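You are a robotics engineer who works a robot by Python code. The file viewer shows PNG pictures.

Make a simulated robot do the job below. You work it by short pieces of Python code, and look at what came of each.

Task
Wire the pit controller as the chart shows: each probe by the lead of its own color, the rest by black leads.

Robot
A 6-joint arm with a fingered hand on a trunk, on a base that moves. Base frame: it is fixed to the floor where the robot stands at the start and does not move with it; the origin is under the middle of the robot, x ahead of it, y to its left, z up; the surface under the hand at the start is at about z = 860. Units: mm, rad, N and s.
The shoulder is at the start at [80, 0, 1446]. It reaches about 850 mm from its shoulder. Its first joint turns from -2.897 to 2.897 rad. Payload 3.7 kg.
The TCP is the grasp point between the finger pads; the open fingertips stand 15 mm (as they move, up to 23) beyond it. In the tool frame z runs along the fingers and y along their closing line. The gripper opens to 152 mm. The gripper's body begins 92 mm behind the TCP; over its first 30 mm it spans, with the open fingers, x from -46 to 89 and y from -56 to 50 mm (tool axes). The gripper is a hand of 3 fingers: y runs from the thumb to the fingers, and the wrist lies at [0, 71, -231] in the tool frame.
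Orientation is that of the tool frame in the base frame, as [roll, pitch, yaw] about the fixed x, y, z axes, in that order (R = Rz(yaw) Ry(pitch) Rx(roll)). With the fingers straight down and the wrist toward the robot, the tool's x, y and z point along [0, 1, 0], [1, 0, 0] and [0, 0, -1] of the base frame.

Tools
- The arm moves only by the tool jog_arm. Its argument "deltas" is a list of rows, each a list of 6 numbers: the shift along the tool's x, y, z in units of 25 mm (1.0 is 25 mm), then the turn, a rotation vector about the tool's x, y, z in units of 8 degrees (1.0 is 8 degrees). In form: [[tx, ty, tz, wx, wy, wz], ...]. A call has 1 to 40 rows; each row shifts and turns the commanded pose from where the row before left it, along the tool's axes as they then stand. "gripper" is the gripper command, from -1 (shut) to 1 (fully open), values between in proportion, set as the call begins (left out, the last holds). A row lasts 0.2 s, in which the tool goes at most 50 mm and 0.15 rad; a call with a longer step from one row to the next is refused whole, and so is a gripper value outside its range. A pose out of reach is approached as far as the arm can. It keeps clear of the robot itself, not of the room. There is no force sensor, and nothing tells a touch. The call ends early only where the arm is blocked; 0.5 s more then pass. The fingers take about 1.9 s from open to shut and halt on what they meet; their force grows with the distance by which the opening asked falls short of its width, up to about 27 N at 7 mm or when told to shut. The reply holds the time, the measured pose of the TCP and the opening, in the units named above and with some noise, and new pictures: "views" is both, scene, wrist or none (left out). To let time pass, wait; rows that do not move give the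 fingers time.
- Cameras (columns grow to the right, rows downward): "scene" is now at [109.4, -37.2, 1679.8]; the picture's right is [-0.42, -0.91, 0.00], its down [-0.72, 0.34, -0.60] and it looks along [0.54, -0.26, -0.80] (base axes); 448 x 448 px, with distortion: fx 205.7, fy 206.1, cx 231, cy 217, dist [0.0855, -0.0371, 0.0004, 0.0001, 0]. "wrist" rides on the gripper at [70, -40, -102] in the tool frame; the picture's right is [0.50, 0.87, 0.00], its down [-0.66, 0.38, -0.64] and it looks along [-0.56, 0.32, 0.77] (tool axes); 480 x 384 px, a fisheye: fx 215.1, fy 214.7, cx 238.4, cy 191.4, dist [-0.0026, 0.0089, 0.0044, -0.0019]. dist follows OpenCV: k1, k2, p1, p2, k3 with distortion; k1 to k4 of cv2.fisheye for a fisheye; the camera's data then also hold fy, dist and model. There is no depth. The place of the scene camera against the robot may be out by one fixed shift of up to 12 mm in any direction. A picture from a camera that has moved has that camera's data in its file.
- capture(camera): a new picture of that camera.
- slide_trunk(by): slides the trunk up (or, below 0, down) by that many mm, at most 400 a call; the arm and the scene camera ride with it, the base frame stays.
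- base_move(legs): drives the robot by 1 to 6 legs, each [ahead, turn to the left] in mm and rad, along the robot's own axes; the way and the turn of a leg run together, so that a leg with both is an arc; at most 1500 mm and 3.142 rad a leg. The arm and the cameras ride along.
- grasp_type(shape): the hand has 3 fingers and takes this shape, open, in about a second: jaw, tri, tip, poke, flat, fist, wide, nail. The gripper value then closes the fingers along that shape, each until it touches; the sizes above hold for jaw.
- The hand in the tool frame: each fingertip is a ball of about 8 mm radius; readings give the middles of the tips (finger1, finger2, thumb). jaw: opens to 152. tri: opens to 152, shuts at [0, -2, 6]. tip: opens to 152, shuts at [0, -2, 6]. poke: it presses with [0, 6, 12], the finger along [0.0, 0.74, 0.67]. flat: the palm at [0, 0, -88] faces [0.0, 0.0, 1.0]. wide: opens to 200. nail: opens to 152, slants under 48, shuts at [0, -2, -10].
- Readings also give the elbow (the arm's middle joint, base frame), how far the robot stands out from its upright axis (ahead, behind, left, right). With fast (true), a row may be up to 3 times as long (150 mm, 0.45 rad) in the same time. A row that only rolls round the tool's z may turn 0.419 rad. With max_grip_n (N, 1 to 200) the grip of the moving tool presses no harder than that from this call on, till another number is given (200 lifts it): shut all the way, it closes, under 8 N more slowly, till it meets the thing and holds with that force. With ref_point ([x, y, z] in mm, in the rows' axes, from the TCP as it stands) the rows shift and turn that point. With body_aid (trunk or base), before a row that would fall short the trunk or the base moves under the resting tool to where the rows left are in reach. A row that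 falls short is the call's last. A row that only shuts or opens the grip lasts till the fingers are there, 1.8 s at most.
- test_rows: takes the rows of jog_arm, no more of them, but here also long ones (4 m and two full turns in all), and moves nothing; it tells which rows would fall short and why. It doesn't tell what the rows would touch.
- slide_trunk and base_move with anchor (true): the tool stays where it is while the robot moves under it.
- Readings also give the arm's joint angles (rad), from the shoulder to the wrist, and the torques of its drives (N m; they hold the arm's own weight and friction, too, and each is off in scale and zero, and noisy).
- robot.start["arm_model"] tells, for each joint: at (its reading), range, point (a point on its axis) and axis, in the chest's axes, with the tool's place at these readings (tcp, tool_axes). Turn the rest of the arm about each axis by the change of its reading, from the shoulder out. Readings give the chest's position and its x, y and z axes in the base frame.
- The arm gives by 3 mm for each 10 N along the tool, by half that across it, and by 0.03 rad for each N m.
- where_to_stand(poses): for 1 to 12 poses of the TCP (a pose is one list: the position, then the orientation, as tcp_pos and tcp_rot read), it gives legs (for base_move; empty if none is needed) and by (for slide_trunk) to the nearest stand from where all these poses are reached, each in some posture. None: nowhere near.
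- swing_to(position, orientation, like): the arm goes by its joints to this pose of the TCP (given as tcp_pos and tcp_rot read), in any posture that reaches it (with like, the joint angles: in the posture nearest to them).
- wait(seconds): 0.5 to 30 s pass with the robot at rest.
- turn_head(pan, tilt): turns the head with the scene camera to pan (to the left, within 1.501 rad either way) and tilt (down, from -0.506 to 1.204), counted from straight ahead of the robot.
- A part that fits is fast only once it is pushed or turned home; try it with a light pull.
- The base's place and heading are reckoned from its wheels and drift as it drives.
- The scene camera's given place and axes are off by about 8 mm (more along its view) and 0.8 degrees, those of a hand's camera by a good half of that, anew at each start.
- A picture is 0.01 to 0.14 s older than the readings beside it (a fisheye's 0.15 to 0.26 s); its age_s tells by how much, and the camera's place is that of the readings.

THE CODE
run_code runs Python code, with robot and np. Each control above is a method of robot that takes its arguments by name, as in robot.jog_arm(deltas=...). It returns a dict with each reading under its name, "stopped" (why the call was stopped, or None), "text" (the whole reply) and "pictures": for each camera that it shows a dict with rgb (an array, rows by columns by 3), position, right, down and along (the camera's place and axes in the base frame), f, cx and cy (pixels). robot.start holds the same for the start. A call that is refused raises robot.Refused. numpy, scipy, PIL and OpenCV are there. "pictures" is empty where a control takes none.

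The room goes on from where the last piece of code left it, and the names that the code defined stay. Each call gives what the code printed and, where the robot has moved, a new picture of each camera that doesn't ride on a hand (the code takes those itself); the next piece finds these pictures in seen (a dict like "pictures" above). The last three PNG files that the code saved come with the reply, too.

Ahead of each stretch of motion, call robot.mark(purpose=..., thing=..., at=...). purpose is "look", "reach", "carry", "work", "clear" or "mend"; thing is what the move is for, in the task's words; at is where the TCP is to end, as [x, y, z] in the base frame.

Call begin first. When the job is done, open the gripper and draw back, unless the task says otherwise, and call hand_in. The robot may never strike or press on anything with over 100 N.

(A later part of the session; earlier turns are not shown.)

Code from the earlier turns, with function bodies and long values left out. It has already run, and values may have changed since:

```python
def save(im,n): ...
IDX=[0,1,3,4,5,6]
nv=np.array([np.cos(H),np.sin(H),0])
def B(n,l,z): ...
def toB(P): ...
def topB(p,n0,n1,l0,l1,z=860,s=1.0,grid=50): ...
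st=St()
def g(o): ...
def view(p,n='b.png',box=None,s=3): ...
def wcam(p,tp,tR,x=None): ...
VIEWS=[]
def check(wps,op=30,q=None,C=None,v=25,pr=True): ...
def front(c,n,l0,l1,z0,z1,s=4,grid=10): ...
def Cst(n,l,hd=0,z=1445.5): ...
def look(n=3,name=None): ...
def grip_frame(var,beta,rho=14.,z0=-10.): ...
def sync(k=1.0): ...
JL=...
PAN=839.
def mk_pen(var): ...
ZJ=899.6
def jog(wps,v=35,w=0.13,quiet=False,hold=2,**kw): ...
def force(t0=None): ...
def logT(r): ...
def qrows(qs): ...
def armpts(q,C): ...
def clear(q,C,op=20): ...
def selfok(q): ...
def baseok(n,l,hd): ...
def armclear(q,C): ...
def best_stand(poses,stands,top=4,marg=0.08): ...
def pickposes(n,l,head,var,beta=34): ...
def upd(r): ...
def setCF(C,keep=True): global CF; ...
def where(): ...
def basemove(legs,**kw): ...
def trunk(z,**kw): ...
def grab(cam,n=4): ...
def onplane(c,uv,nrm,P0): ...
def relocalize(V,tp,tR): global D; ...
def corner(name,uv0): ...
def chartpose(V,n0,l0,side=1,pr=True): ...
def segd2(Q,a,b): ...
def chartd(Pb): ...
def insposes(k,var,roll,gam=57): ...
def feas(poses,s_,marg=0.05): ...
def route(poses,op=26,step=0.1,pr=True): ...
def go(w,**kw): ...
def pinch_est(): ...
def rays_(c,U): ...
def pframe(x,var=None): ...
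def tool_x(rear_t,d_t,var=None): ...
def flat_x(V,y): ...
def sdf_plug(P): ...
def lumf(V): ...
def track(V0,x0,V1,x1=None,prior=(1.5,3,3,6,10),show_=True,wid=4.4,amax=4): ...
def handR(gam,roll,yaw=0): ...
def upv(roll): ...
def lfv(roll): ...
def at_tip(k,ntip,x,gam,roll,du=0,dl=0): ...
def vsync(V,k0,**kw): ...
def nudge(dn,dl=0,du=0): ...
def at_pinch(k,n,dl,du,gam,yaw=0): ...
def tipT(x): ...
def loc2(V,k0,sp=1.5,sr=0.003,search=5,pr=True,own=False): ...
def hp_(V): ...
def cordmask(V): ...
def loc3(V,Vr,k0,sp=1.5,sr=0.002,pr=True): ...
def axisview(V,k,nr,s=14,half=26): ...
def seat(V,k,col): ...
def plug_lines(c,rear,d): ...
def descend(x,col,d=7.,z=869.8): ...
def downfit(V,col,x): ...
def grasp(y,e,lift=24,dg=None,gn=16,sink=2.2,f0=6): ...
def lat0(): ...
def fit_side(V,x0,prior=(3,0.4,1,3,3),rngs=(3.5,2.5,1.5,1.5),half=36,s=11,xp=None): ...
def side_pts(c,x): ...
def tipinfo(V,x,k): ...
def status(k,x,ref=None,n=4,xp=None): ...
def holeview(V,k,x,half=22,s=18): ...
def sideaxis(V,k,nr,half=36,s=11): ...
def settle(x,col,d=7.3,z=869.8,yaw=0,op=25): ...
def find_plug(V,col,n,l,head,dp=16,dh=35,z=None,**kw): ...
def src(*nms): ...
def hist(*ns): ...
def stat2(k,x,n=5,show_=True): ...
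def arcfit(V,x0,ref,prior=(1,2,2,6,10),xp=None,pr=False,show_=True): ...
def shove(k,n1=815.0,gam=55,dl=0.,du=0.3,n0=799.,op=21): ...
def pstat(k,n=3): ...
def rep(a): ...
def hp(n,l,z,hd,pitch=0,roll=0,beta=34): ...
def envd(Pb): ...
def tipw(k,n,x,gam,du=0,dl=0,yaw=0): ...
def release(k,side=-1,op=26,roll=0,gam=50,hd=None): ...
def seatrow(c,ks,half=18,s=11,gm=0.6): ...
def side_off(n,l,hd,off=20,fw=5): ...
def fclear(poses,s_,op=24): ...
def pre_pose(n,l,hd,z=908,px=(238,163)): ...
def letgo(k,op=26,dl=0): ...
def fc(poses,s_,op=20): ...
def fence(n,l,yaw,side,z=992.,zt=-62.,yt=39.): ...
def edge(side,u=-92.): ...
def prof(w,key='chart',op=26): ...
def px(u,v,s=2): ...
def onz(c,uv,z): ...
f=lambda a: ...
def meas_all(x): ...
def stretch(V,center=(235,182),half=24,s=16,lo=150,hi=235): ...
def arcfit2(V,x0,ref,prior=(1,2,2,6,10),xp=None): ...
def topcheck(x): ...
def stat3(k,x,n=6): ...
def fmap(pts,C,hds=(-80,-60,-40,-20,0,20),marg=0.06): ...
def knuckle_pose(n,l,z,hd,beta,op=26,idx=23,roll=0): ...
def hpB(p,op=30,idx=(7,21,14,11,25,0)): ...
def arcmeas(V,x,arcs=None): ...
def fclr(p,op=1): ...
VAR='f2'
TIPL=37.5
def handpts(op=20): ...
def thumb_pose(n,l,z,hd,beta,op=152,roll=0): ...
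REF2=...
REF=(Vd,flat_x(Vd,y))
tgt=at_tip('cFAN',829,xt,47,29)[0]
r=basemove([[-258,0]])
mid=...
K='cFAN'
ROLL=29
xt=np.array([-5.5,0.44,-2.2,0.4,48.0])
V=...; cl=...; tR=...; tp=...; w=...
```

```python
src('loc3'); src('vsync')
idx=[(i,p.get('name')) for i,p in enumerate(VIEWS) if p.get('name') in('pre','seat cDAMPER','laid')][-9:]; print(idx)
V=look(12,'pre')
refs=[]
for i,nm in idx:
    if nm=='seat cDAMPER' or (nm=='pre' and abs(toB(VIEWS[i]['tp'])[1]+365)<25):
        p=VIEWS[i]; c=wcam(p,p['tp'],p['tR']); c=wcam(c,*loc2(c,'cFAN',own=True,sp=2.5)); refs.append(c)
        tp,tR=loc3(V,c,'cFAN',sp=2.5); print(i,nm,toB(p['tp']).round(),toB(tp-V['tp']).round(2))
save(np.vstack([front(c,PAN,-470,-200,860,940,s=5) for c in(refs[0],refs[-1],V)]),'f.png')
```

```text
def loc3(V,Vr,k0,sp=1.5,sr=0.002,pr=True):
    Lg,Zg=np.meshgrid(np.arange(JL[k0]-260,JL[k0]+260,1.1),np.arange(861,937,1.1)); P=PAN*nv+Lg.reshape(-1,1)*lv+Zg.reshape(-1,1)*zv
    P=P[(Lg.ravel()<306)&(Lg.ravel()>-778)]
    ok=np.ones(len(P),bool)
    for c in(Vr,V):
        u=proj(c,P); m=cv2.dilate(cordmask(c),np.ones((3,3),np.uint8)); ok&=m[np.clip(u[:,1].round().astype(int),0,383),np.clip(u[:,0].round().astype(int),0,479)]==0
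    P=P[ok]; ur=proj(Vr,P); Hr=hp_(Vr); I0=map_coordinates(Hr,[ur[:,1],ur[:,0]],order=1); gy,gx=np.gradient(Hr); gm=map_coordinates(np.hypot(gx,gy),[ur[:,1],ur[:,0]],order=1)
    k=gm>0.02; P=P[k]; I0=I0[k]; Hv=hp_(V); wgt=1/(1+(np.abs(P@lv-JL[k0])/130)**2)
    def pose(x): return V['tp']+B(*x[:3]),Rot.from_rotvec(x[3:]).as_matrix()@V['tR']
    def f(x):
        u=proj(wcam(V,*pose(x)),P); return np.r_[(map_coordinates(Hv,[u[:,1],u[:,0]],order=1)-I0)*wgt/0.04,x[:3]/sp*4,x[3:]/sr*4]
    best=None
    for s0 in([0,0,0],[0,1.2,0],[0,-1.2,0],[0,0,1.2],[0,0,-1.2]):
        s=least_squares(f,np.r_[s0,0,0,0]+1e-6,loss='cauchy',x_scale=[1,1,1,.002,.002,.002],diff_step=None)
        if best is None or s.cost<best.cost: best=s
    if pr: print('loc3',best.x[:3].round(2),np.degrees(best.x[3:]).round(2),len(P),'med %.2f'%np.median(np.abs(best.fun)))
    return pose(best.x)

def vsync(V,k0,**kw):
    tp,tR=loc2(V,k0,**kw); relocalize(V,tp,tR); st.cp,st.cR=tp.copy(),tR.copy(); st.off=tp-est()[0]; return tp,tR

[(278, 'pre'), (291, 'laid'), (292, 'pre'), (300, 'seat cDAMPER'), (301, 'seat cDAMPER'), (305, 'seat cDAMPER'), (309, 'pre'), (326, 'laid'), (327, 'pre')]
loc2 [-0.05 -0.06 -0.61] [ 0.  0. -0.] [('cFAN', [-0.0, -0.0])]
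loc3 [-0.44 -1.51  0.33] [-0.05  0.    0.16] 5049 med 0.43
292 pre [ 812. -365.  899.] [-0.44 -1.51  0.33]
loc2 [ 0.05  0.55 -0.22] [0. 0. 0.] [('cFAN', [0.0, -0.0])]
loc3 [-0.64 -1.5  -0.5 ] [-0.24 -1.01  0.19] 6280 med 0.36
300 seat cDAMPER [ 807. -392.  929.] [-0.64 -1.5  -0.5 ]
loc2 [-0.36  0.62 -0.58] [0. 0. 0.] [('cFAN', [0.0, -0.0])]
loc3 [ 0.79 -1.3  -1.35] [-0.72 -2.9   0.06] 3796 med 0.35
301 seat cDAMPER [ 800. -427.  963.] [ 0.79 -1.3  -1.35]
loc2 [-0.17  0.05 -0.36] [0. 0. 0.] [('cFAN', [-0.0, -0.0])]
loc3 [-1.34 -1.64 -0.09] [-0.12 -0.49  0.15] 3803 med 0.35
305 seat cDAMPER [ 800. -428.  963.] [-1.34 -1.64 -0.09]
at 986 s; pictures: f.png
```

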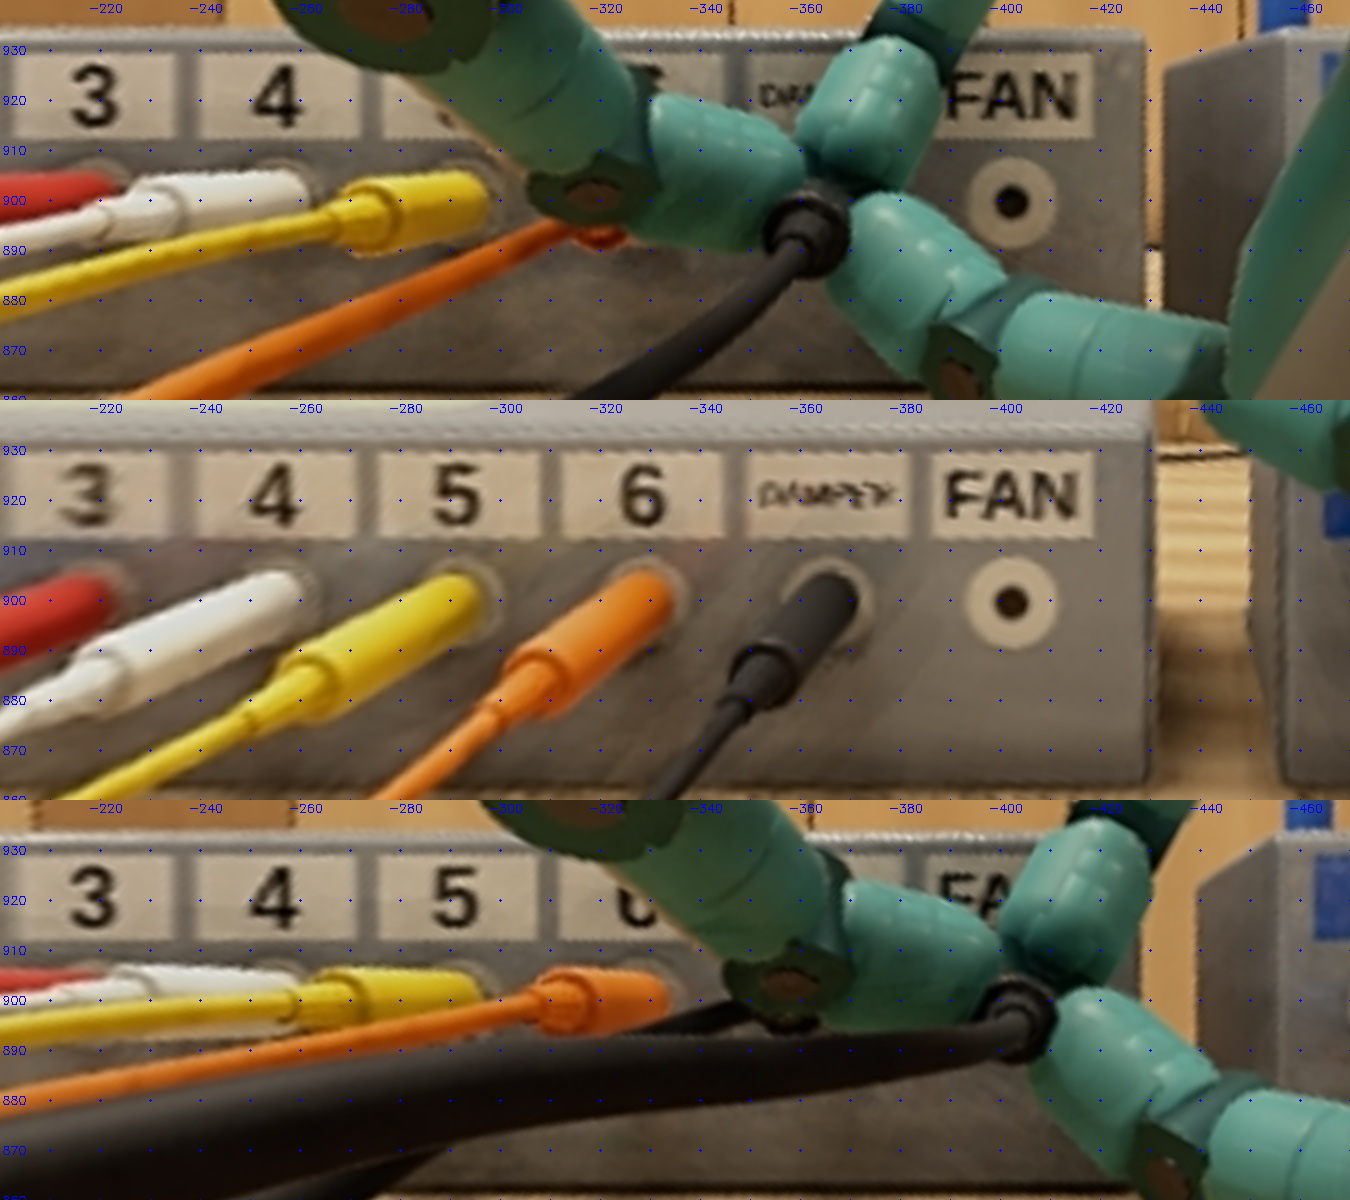

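```python
x_,im=arcfit2(V,[-5.5,0.35,-2.2,0,48.7],REF); r_,d_=mk_pen(VAR)(x_); U=np.array([nv,lfv(ROLL),upv(ROLL)]); J=B(0,JL[K],ZJ); ims=[front(refs[-1],PAN,-500,-280,858,940,s=6)]; SOL=[]
for c in(refs[0],refs[1],refs[-1]):
    tp,tR=loc3(V,c,'cFAN',sp=2.0,sr=0.0006); SOL.append((tp,tR)); print('  tip',(U@(tp+tR@(r_+TIPL*d_)-J)).round(2))
ims.append(front(wcam(V,*SOL[0]),PAN,-500,-280,858,940,s=6)); ims.append(front(wcam(V,*SOL[2]),PAN,-500,-280,858,940,s=6))
save(np.vstack(ims),'f.png')
```

```text
arcfit2 [-5.45  0.35 -2.18 -0.05 48.94]
loc3 [-0.44 -1.51  0.33] [-0.05  0.    0.16] 5049 med 0.43
  tip [826.83  -2.29   0.26]
loc3 [-0.63 -1.49 -0.49] [-0.23 -1.    0.19] 6280 med 0.36
  tip [826.62  -2.49  -0.16]
loc3 [-1.37 -1.63  0.28] [ 0.   -0.    0.19] 3803 med 0.35
  tip [825.89  -2.41   0.27]
at 986 s; pictures: f.png
```

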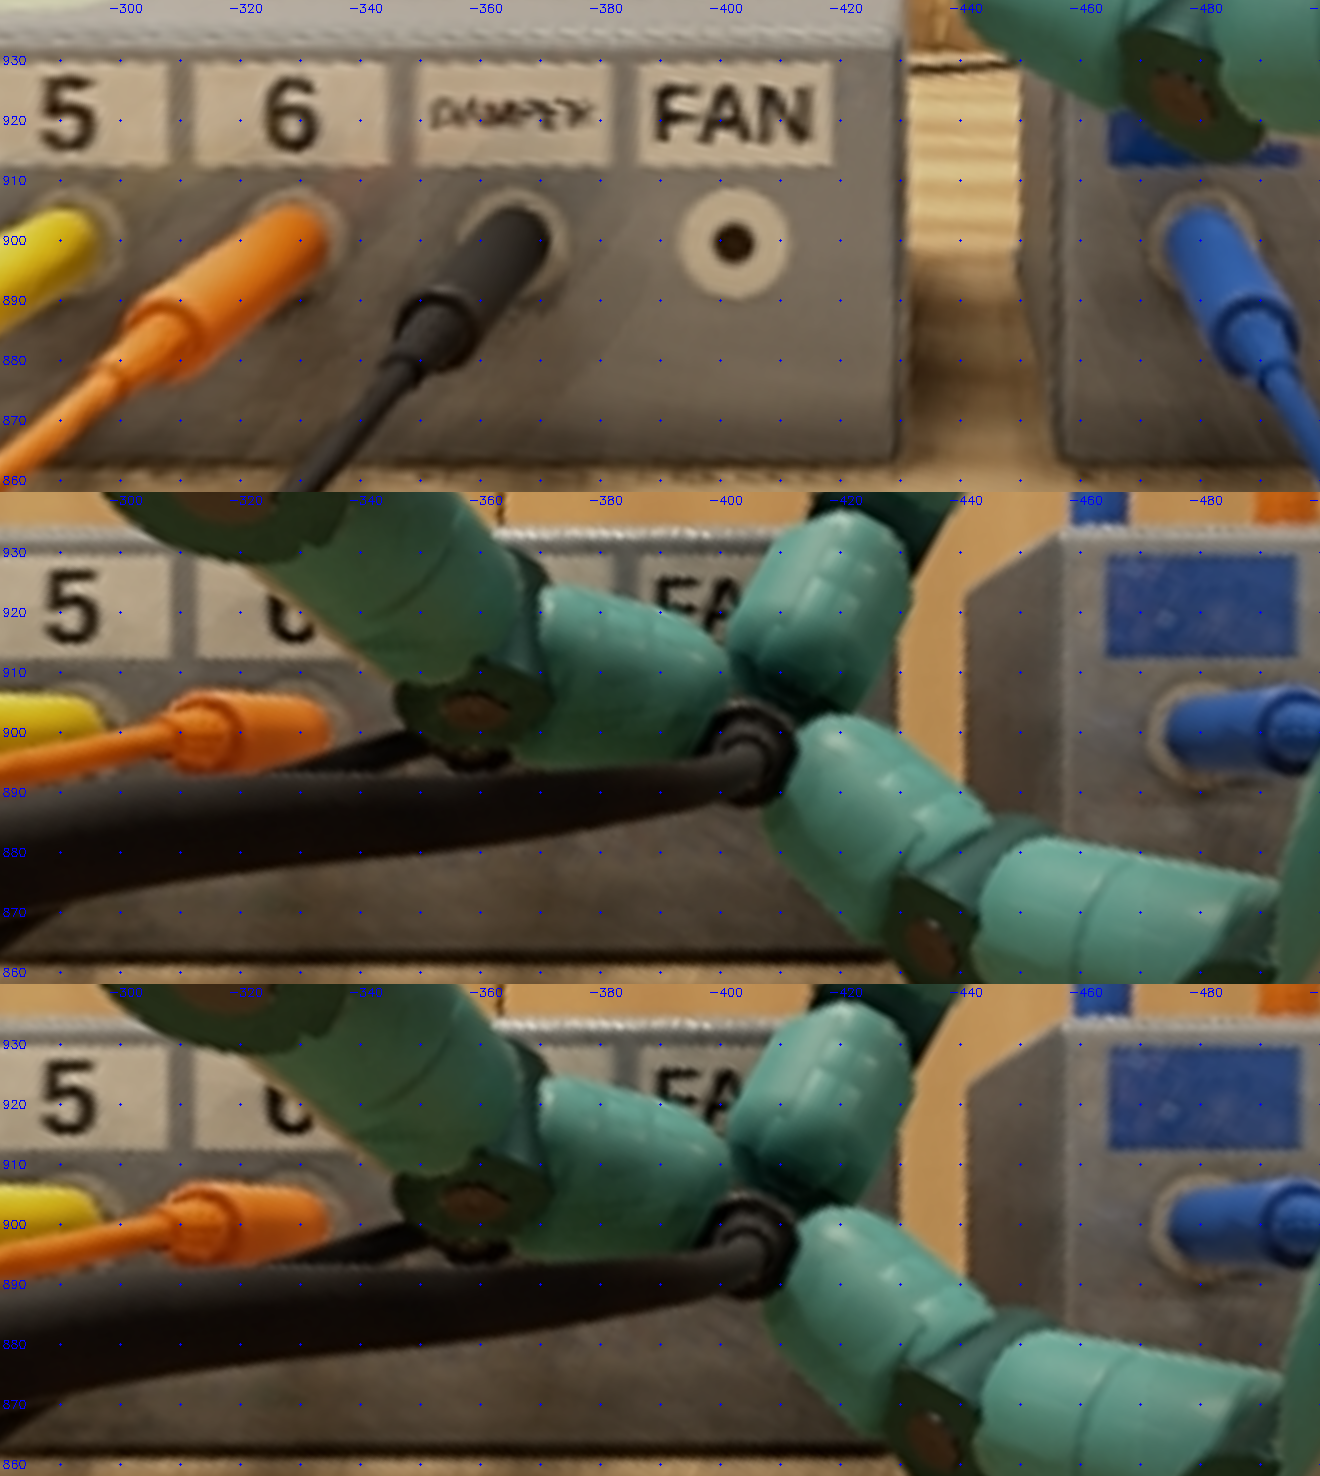

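```python
tp,tR=SOL[2]; relocalize(V,tp,tR); st.cp,st.cR=tp.copy(),tR.copy(); VPRE=wcam(V,tp,tR); xt=x_.copy(); XP=xt.copy()
robot.mark(purpose='work',thing='push black plug into the FAN jack of the controller',at=list(map(float,nudge(23))))
jog([(nudge(8.5,2.3,-0.1),st.cR,4.5)],hold=2,quiet=True)
V,x_,im=stat3(K,xt,n=10); save(im,'b.png'); save(axisview(V,K,797,s=12,half=30),'a.png')
```

```text
base [ 190.8 -371.  1300. ] hd 0.0
arcfit2 [-5.27  0.35 -2.17  0.86 48.87]
  pinch [802.8   1.1   0.4] rear [797.7   1.5  -2.1] tip [835.1   2.1   0.6] pitch 4.1 yaw 0.9 lag [0.5 1.5 0.3] F [-1.8 -0.   1.4] tips [ 12.5   7.7 -11.6  -8.8   4.8 -11.1   0.5 -13.1  -9.4]
at 987 s; pictures: scene, b.png, a.png
```

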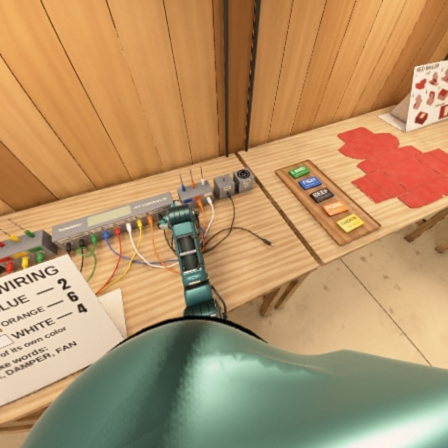

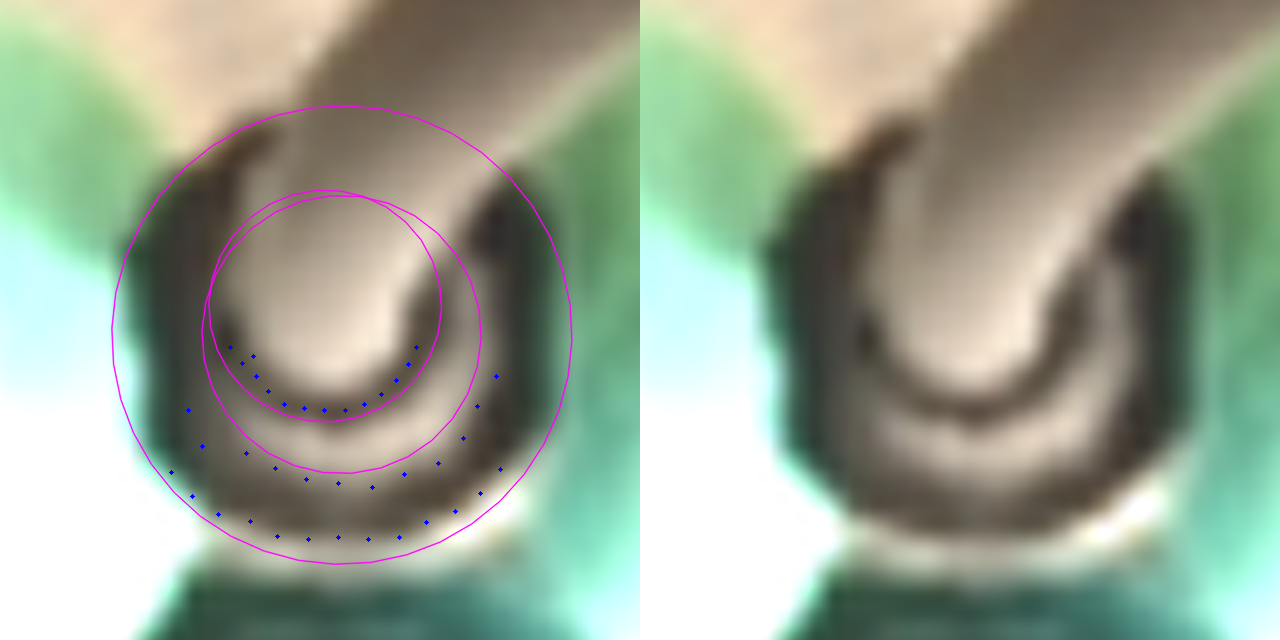

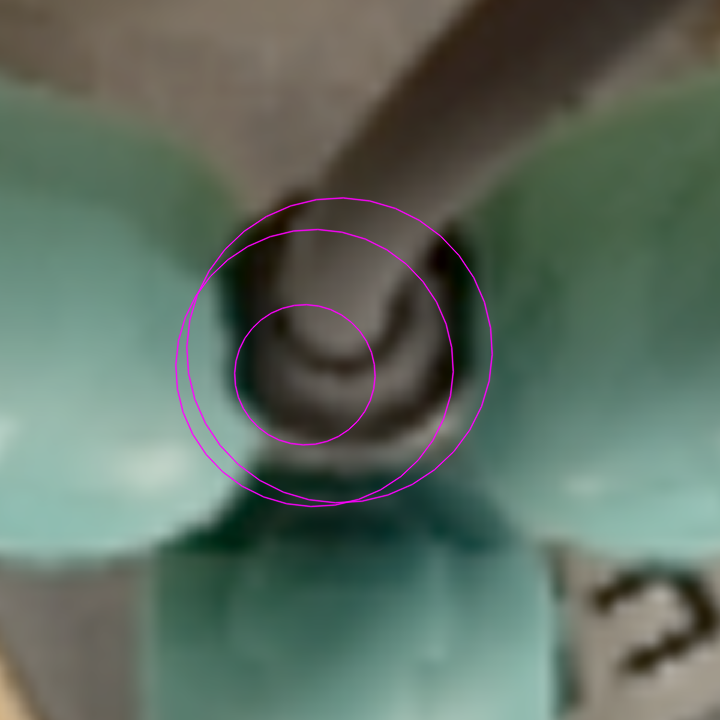

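```python
xm=np.array([-5.3,0.35,-2.17,0.4,48.9]); r_,d_=mk_pen(VAR)(xm); T=[]
for tp,tR in(V['loc'],loc3(V,refs[-1],'cFAN',sp=2.0,sr=0.0006),loc3(V,refs[0],'cFAN',sp=2.0,sr=0.0006)):
    T.append(U@(tp+tR@(r_+TIPL*d_)-J)); print(T[-1].round(2),toB(tp-V['tp']).round(2))
T=np.array(T)
if np.ptp(T[:,1])<0.7 and np.ptp(T[:,2])<0.8:
    t=T.mean(0); jog([(nudge(1.0,-t[1],-t[2]),st.cR,2),(nudge(1.8,-t[1],-t[2]),st.cR,2)],hold=2,quiet=True)
    V,x_,im=stat3(K,xm,n=8); tp,tR=V['loc']; t=U@(tp+tR@(r_+TIPL*d_)-J); print(t.round(2))
    if np.abs(t[1:]).max()<1.0:
        jog([(nudge(1.2,-t[1]*0.7,-t[2]*0.7),st.cR,2),(nudge(843.5-t[0],-t[1]*0.7,-t[2]*0.7+0.6),st.cR,1.8)],hold=2,quiet=True)
        V,x_,im=stat3(K,xm,n=8)
    save(im,'b.png'); save(axisview(V,K,805,s=12,half=30),'a.png')
```

```text
loc3 [-0.42  0.4   0.27] [-0.01  0.    0.  ] 4046 med 0.36
loc3 [0.66 0.74 0.4 ] [ 0.   0.2 -0. ] 5487 med 0.43
[835.04   1.76   0.58] [-0.17  0.21  0.24]
[834.79   1.9    0.54] [-0.42  0.4   0.27]
[835.87   2.23   0.43] [0.66 0.74 0.4 ]
arcfit2 [-5.05  0.46 -2.27  0.69 47.98]
  pinch [804.1  -2.   -0.3] rear [799.3  -1.6  -3.1] tip [836.6  -0.9   0.7] pitch 5.8 yaw 1.0 lag [-0.   0.4  0.3] F [-0.7 -0.2  1.2] tips [ 12.5   7.7 -11.6  -8.8   4.8 -11.1   0.5 -13.1  -9.4]
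[836.31  -1.23   0.29]
at 989 s; pictures: scene, b.png, a.png
```

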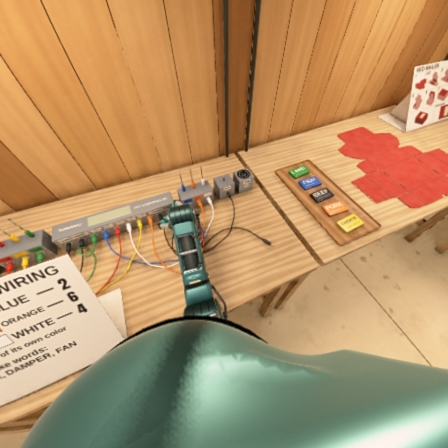

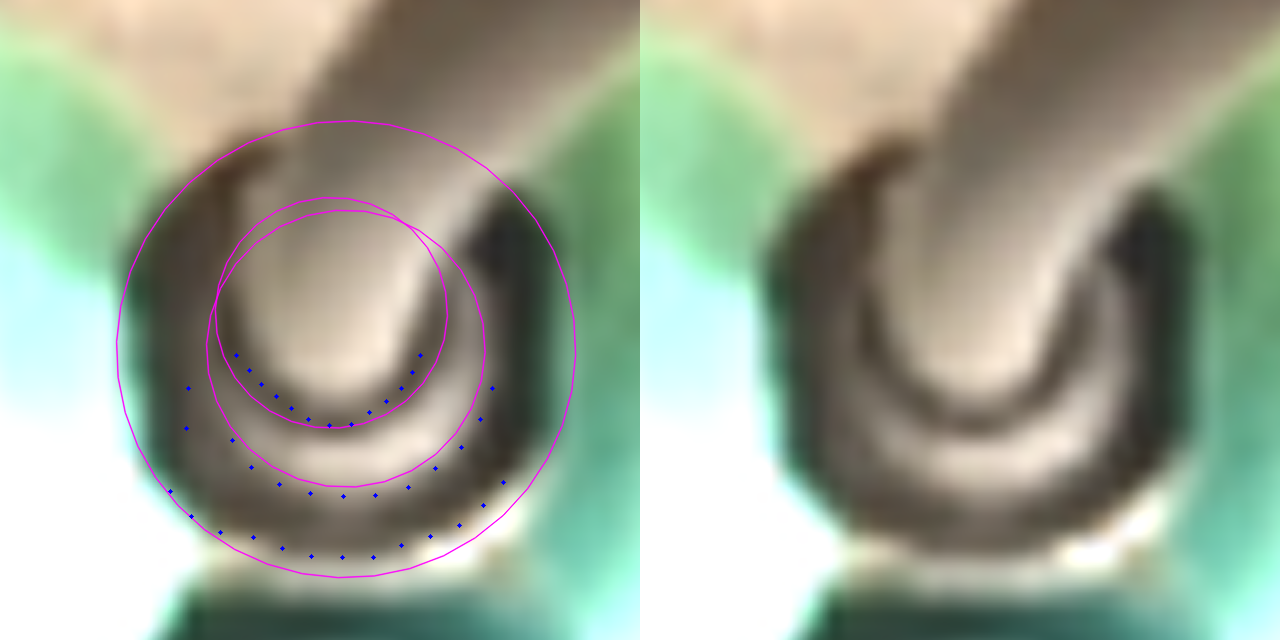

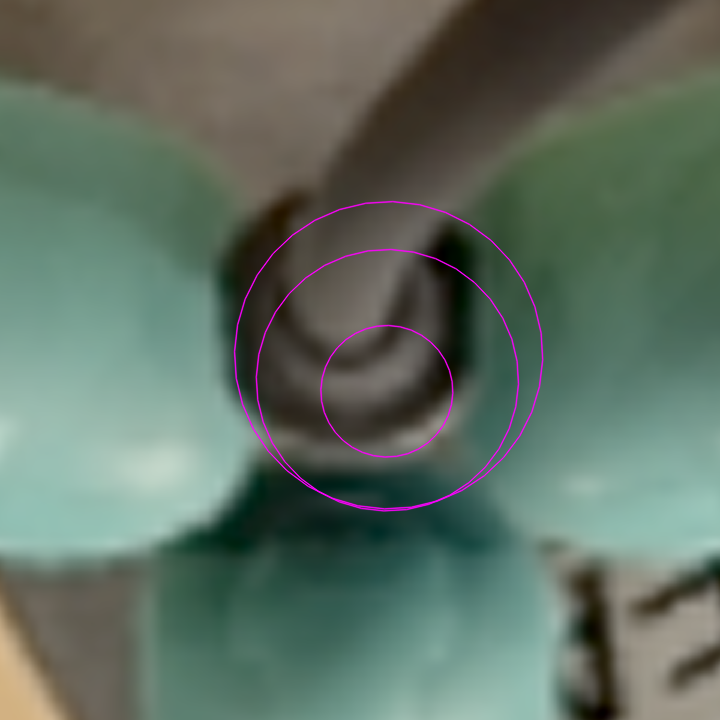

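```python
jog([(nudge(1.2,0.9,-0.2),st.cR,2),(nudge(7.2,1.0,0.4),st.cR,1.6)],hold=2,quiet=True)
V,x_,im=stat3(K,xm,n=8); save(im,'b.png'); save(axisview(V,K,805,s=12,half=30),'a.png')
```

```text
arcfit2 [-5.61  0.68 -1.12 -2.48 45.44]
  pinch [809.7  -1.   -0.5] rear [804.3  -0.3  -2.5] tip [841.3  -1.7   3. ] pitch 8.5 yaw -2.0 lag [-1.6  0.5 -0.3] F [ 3.2 -0.5  1.8] tips [ 12.9   8.6  -9.5  -3.    2.1 -15.7   0.5 -13.1  -9.4]
at 991 s; pictures: scene, b.png, a.png
```

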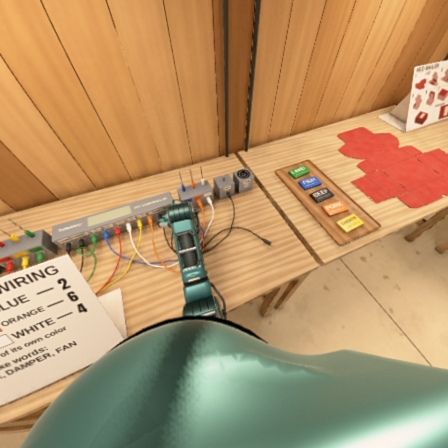

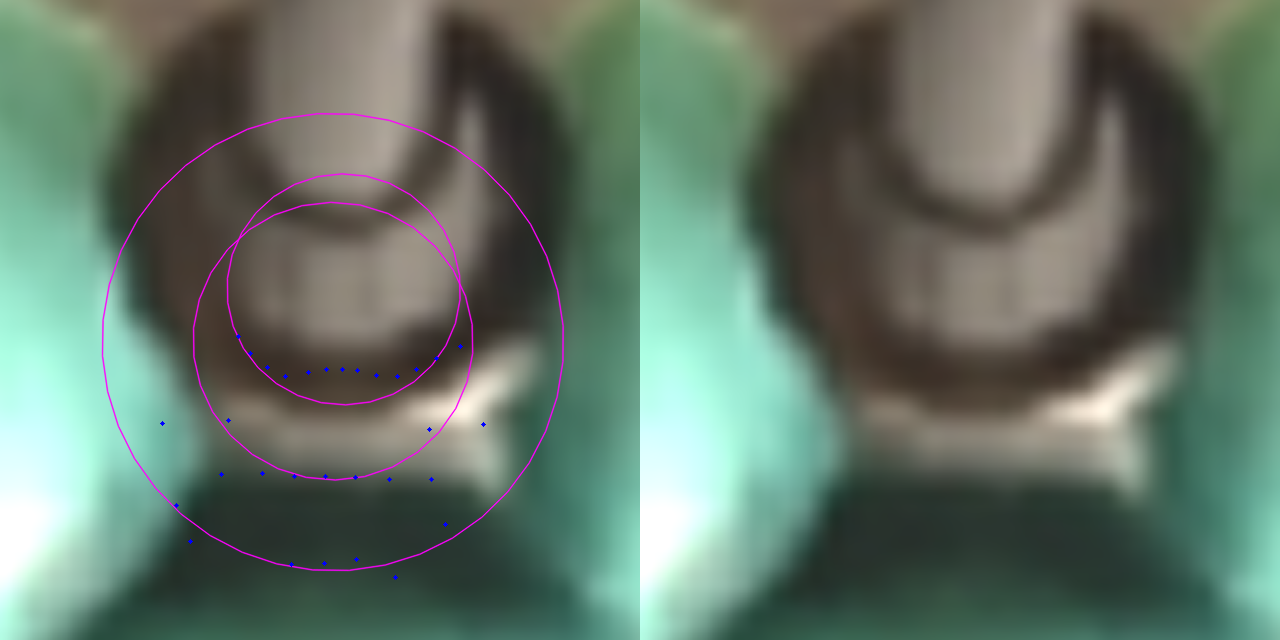

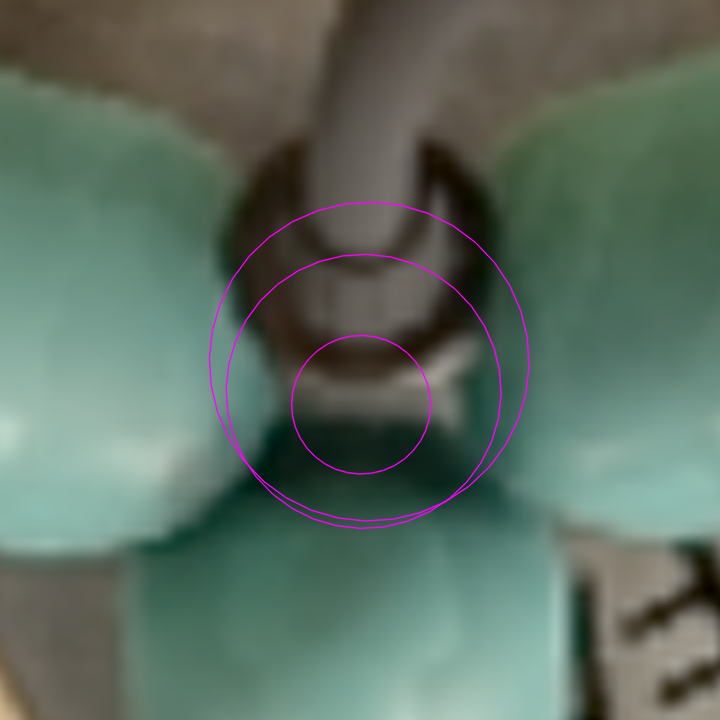

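```python
V=look(12,'ins'); tp,tR=loc3(V,VPRE,K,pr=False); V['loc']=(tp,tR)
ims=[]
for x0 in([-8,0.5,-5.5,0,42],):
    for ref in(REF,REF2):
        x_,im=arcfit(V,x0,ref); r_,d_=mk_pen(VAR)(x_); dB=U@(tR@d_); ims.append(im[:,640:])
        print('rear',(U@(tp+tR@r_-J)).round(1),'tip',(U@(tp+tR@(r_+TIPL*d_)-J)).round(1),'pitch %.1f yaw %.1f'%(np.degrees(np.arcsin(dB[2])),np.degrees(np.arcsin(dB[1]))),topcheck(x_))
save(np.hstack(ims),'b.png'); view(V,'w.png',s=2); print(st.tips.ravel(),force(),fclr((tp,tR)))
```

```text
arcfit [-7.57  0.88 -4.34 -0.93 43.16] sd [0.94 0.06 0.14 0.51 0.42]
rear [803.   -0.1  -6.2] tip [839.9  -0.5   0.8] pitch 10.7 yaw -0.5 15.8
arcfit [-7.89  0.99 -4.42 -0.71 46.09] sd [0.94 0.07 0.11 0.5  0.39]
rear [802.5  -0.   -6. ] tip [839.6  -0.2  -0.9] pitch 7.8 yaw -0.3 16.1
[ 12.9   8.6  -9.5  -3.    2.1 -15.7   0.5 -13.1  -9.4] [ 3.2 -0.5  1.8] (2.7, 16, [827.0, -420.0, 930.0])
at 991 s; pictures: b.png, w.png
```

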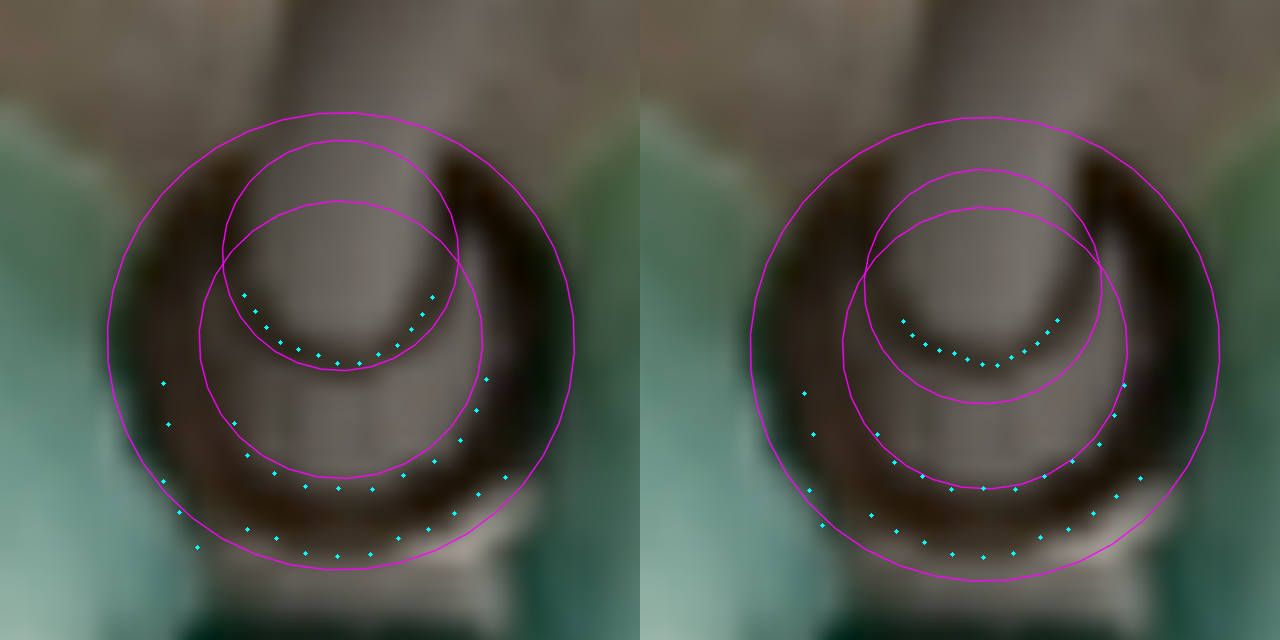

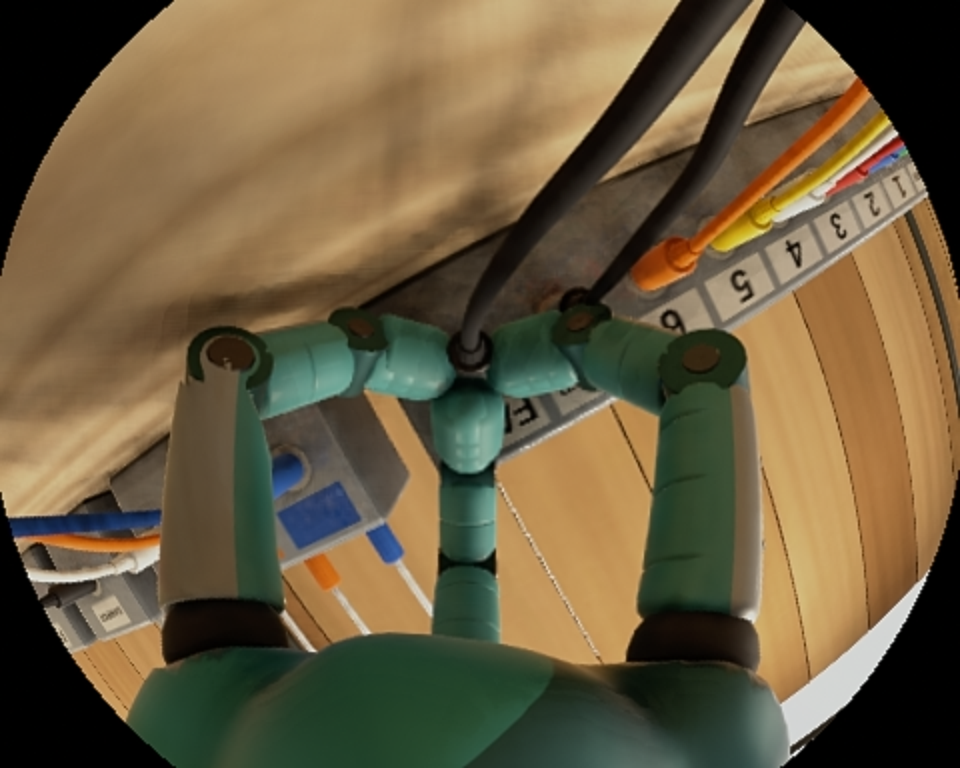

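```python
w=[at_pinch(K,811.2,-1.2,2.4,53.5,0)+(1.4,),at_pinch(K,811.8,-1.2,4.8,54,0)+(1.2,),at_pinch(K,814,-1.2,5.2,55.5,0)+(1.2,)]
check(w,op=10); jog(w,hold=3,quiet=True)
V=pstat(K,8); save(np.hstack([axisview(V,K,806,s=12,half=32),stretch(V,(235,180),half=32,s=12,lo=10,hi=150)]),'a.png')
```

```text
ik err 0.0001 margins [2.71 1.47 0.85 2.78 0.43 2.19] maxstep 0.03 qend [ 0.15  0.32  0.    1.72 -0.08 -1.55 -0.79] {'table': 7, 'wall': 266, 'boxes': -1, 'probes': 54, 'chart': 166, 'plugs': 3}
  pinch [811.3  -0.2   4.2] lag [-2.7  1.1 -1. ] F [ 4.9 -0.9  3.9] tips [ 12.9   8.6  -9.5  -2.5   2.1 -15.6   0.5 -13.1  -9.4]
at 993 s; pictures: scene, a.png
```

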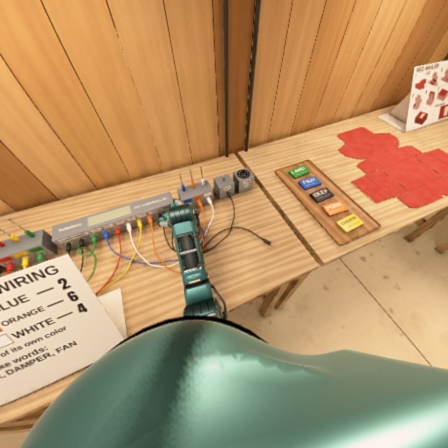

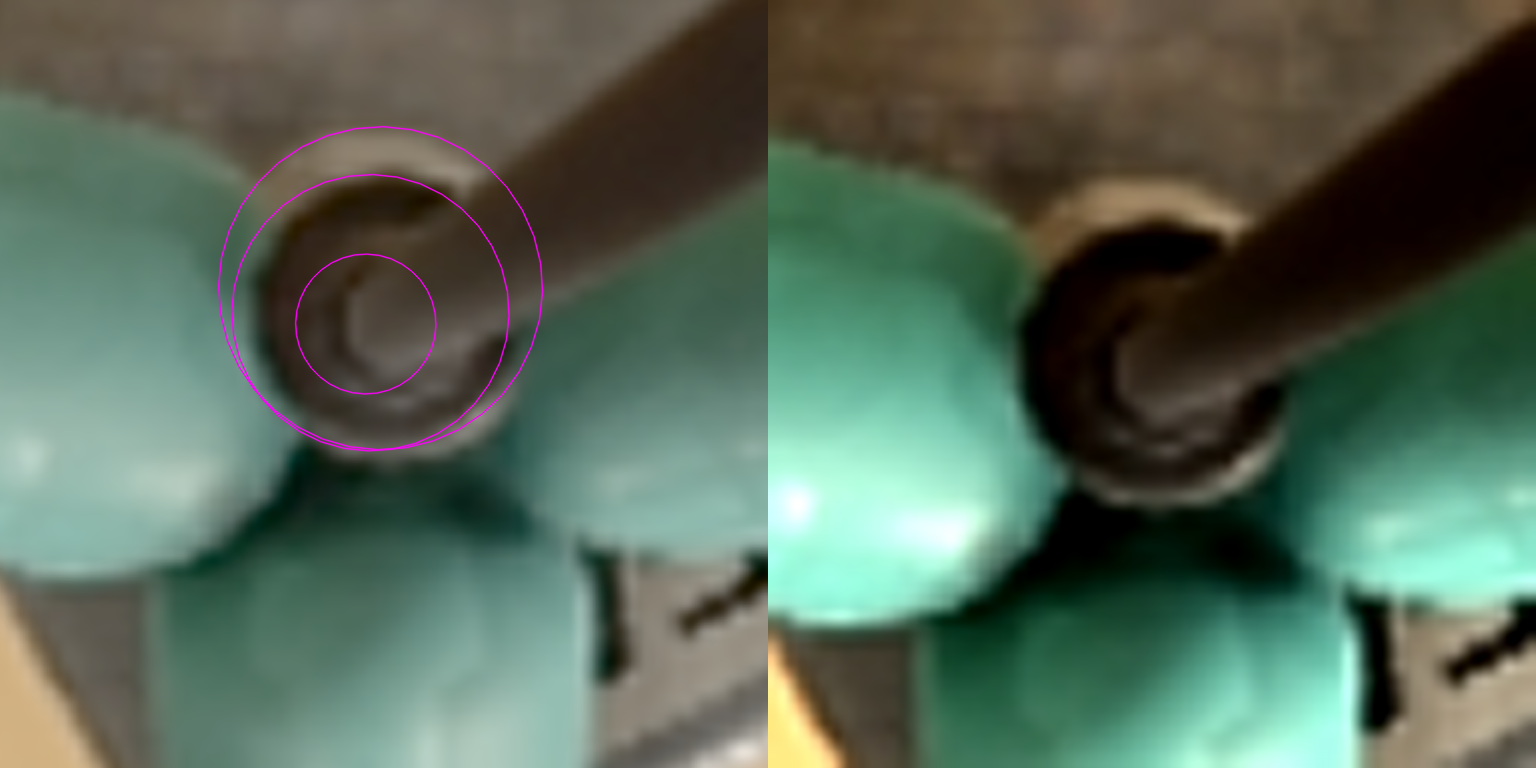

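```python
jog([(st.cp,st.cR),at_pinch(K,815,-2.0,5.2,56.3,0)+(1.5,),at_pinch(K,825,-2.0,5.0,58.5,0)+(2.1,)],hold=2,quiet=True,max_grip_n=26)
V=pstat(K,12); save(np.hstack([axisview(V,K,811,s=12,half=32),stretch(V,(235,180),half=32,s=12,lo=10,hi=150)]),'a.png')
```

```text
pinch [819.   -0.6   3.7] lag [-6.   1.5 -1.5] F [ 8.6 -1.9  4.9] tips [ 12.9   8.6  -9.5  -2.7   1.3 -17.3   0.5 -13.1  -9.4]
at 995 s; pictures: scene, a.png
```

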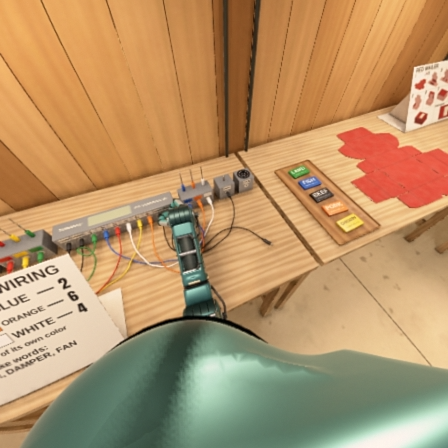

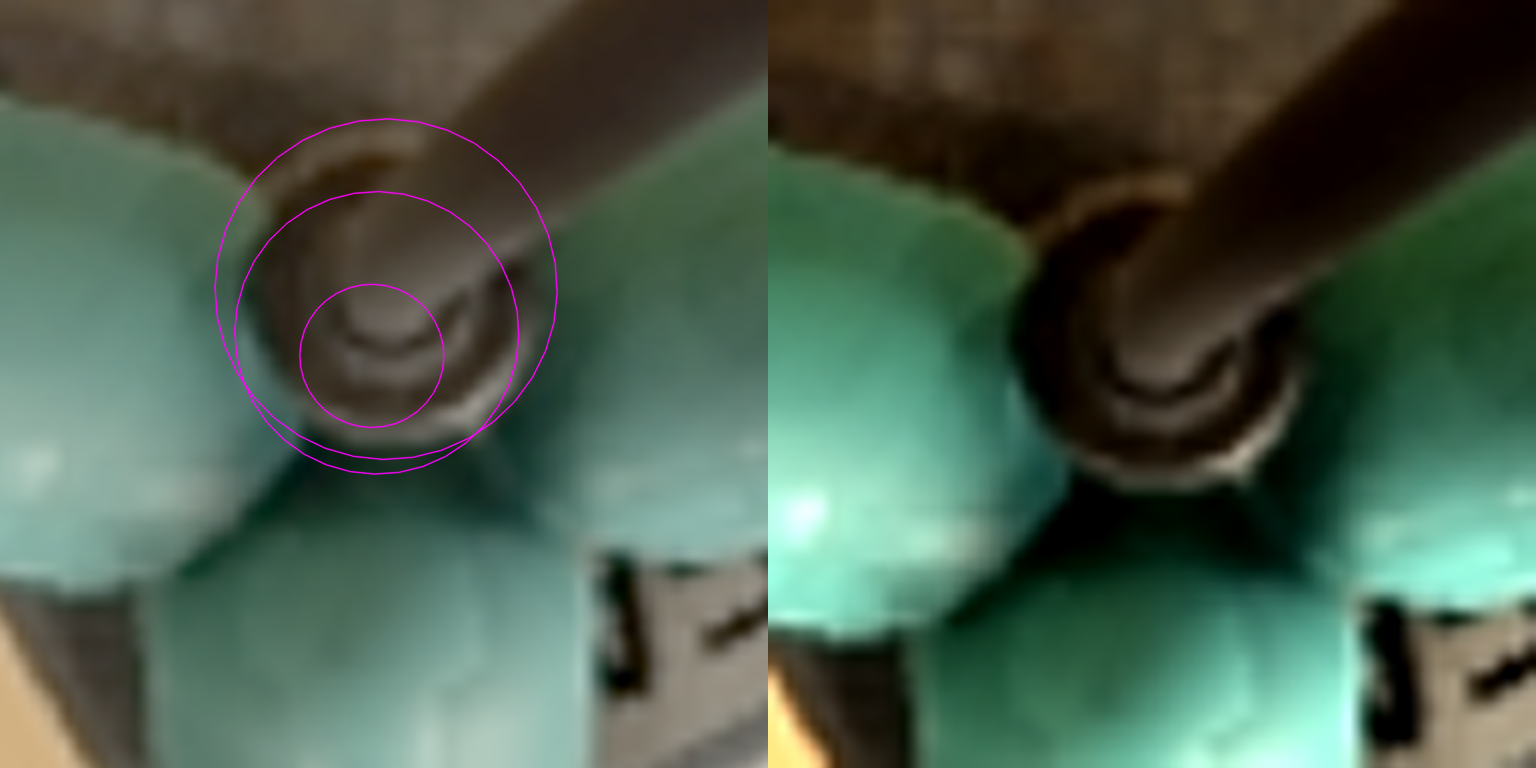

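```python
jog([(nudge(0.5,-0.6,2.4),st.cR,1.3)],hold=2,quiet=True)
V=pstat(K,8); im0=axisview(V,K,806.5,s=12,half=32)
Vs,pin=shove(K,dl=-0.4,du=0.0,n0=799.8,gam=55); save(np.hstack([im0,axisview(Vs,K,807,s=12,half=32)]),'a.png'); print(st.tips.ravel())
```

```text
pinch [819.   -0.6   3.9] lag [-6.4  2.  -3.7] F [13.1 -3.7  5.5] tips [ 12.9   8.6  -9.5  -2.7   1.3 -17.3   0.5 -13.1  -9.4]
ik err 0.0000 margins [2.71 1.43 0.8  2.77 0.44 2.21] maxstep 0.07 qend [ 0.15  0.28  0.    1.76 -0.08 -1.57 -0.79] {'table': 1, 'wall': 260, 'boxes': -3, 'probes': 50, 'chart': 164, 'plugs': 0}
open: pinch [801.6   1.2  -0.1]
[ 17.9  10.2 -10.  -17.8  10.8  -7.8  -0.1 -19.   -9.7]
at 1000 s; pictures: scene, a.png
```

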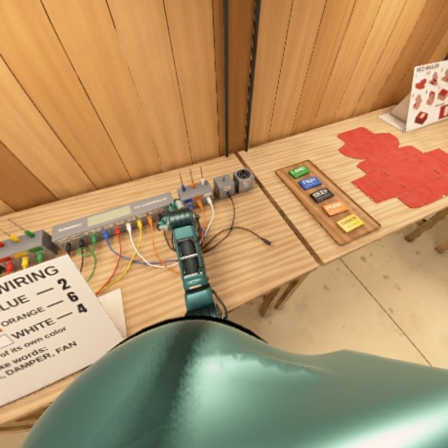

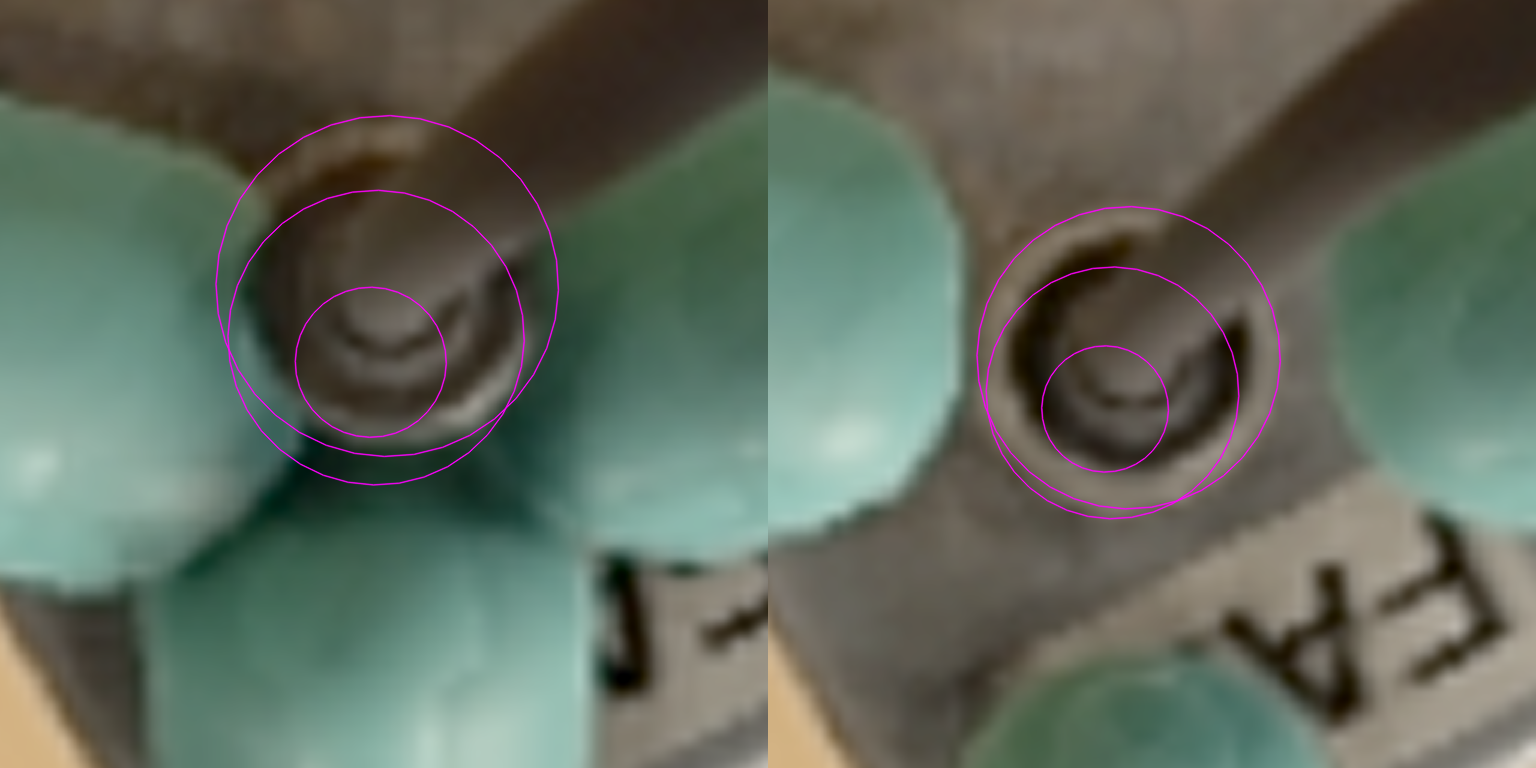

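```python
jog([(nudge(-2.0,-0.7,-0.5),st.cR),(nudge(-2.0,-0.7,-0.5),st.cR)],hold=2,gripper=g(3.5),max_grip_n=26,quiet=True)
V=pstat(K,8); save(axisview(V,K,806.5,s=12,half=32),'a.png')
```

```text
pinch [797.7   1.   -0.1] lag [-0.1  2.1  0.4] F [-4.2 -0.2  3. ] tips [  8.7   4.3  -9.5  -6.3   3.3 -12.8   0.7 -11.1 -10.4]
at 1001 s; pictures: scene, a.png
```

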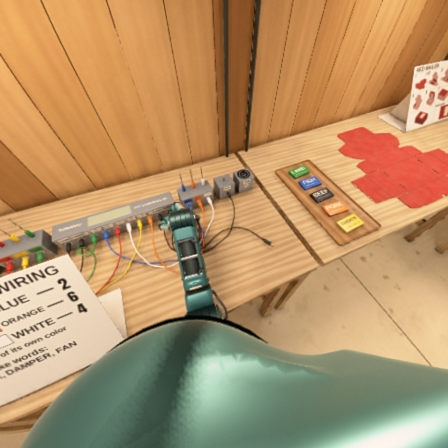

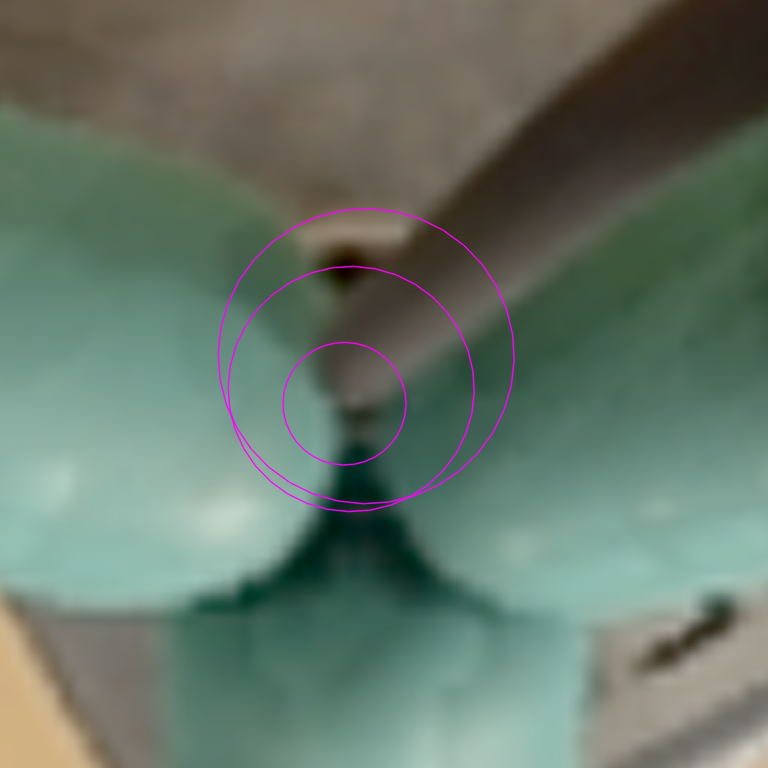

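```python
jog([(nudge(3,-0.3,1.5),st.cR,3.2),(nudge(17.5,-0.3,2.0),st.cR,3.0)],hold=2,quiet=True)
V=pstat(K,8); save(axisview(V,K,811,s=12,half=32),'a.png')
```

```text
pinch [802.4  -0.2   1.1] lag [-12.9   1.3  -0.5] F [25.   0.4 -0.4] tips [  9.9   6.2 -10.7  -4.7   2.6 -13.9   0.7 -11.1 -10.4]
at 1003 s; pictures: scene, a.png
```

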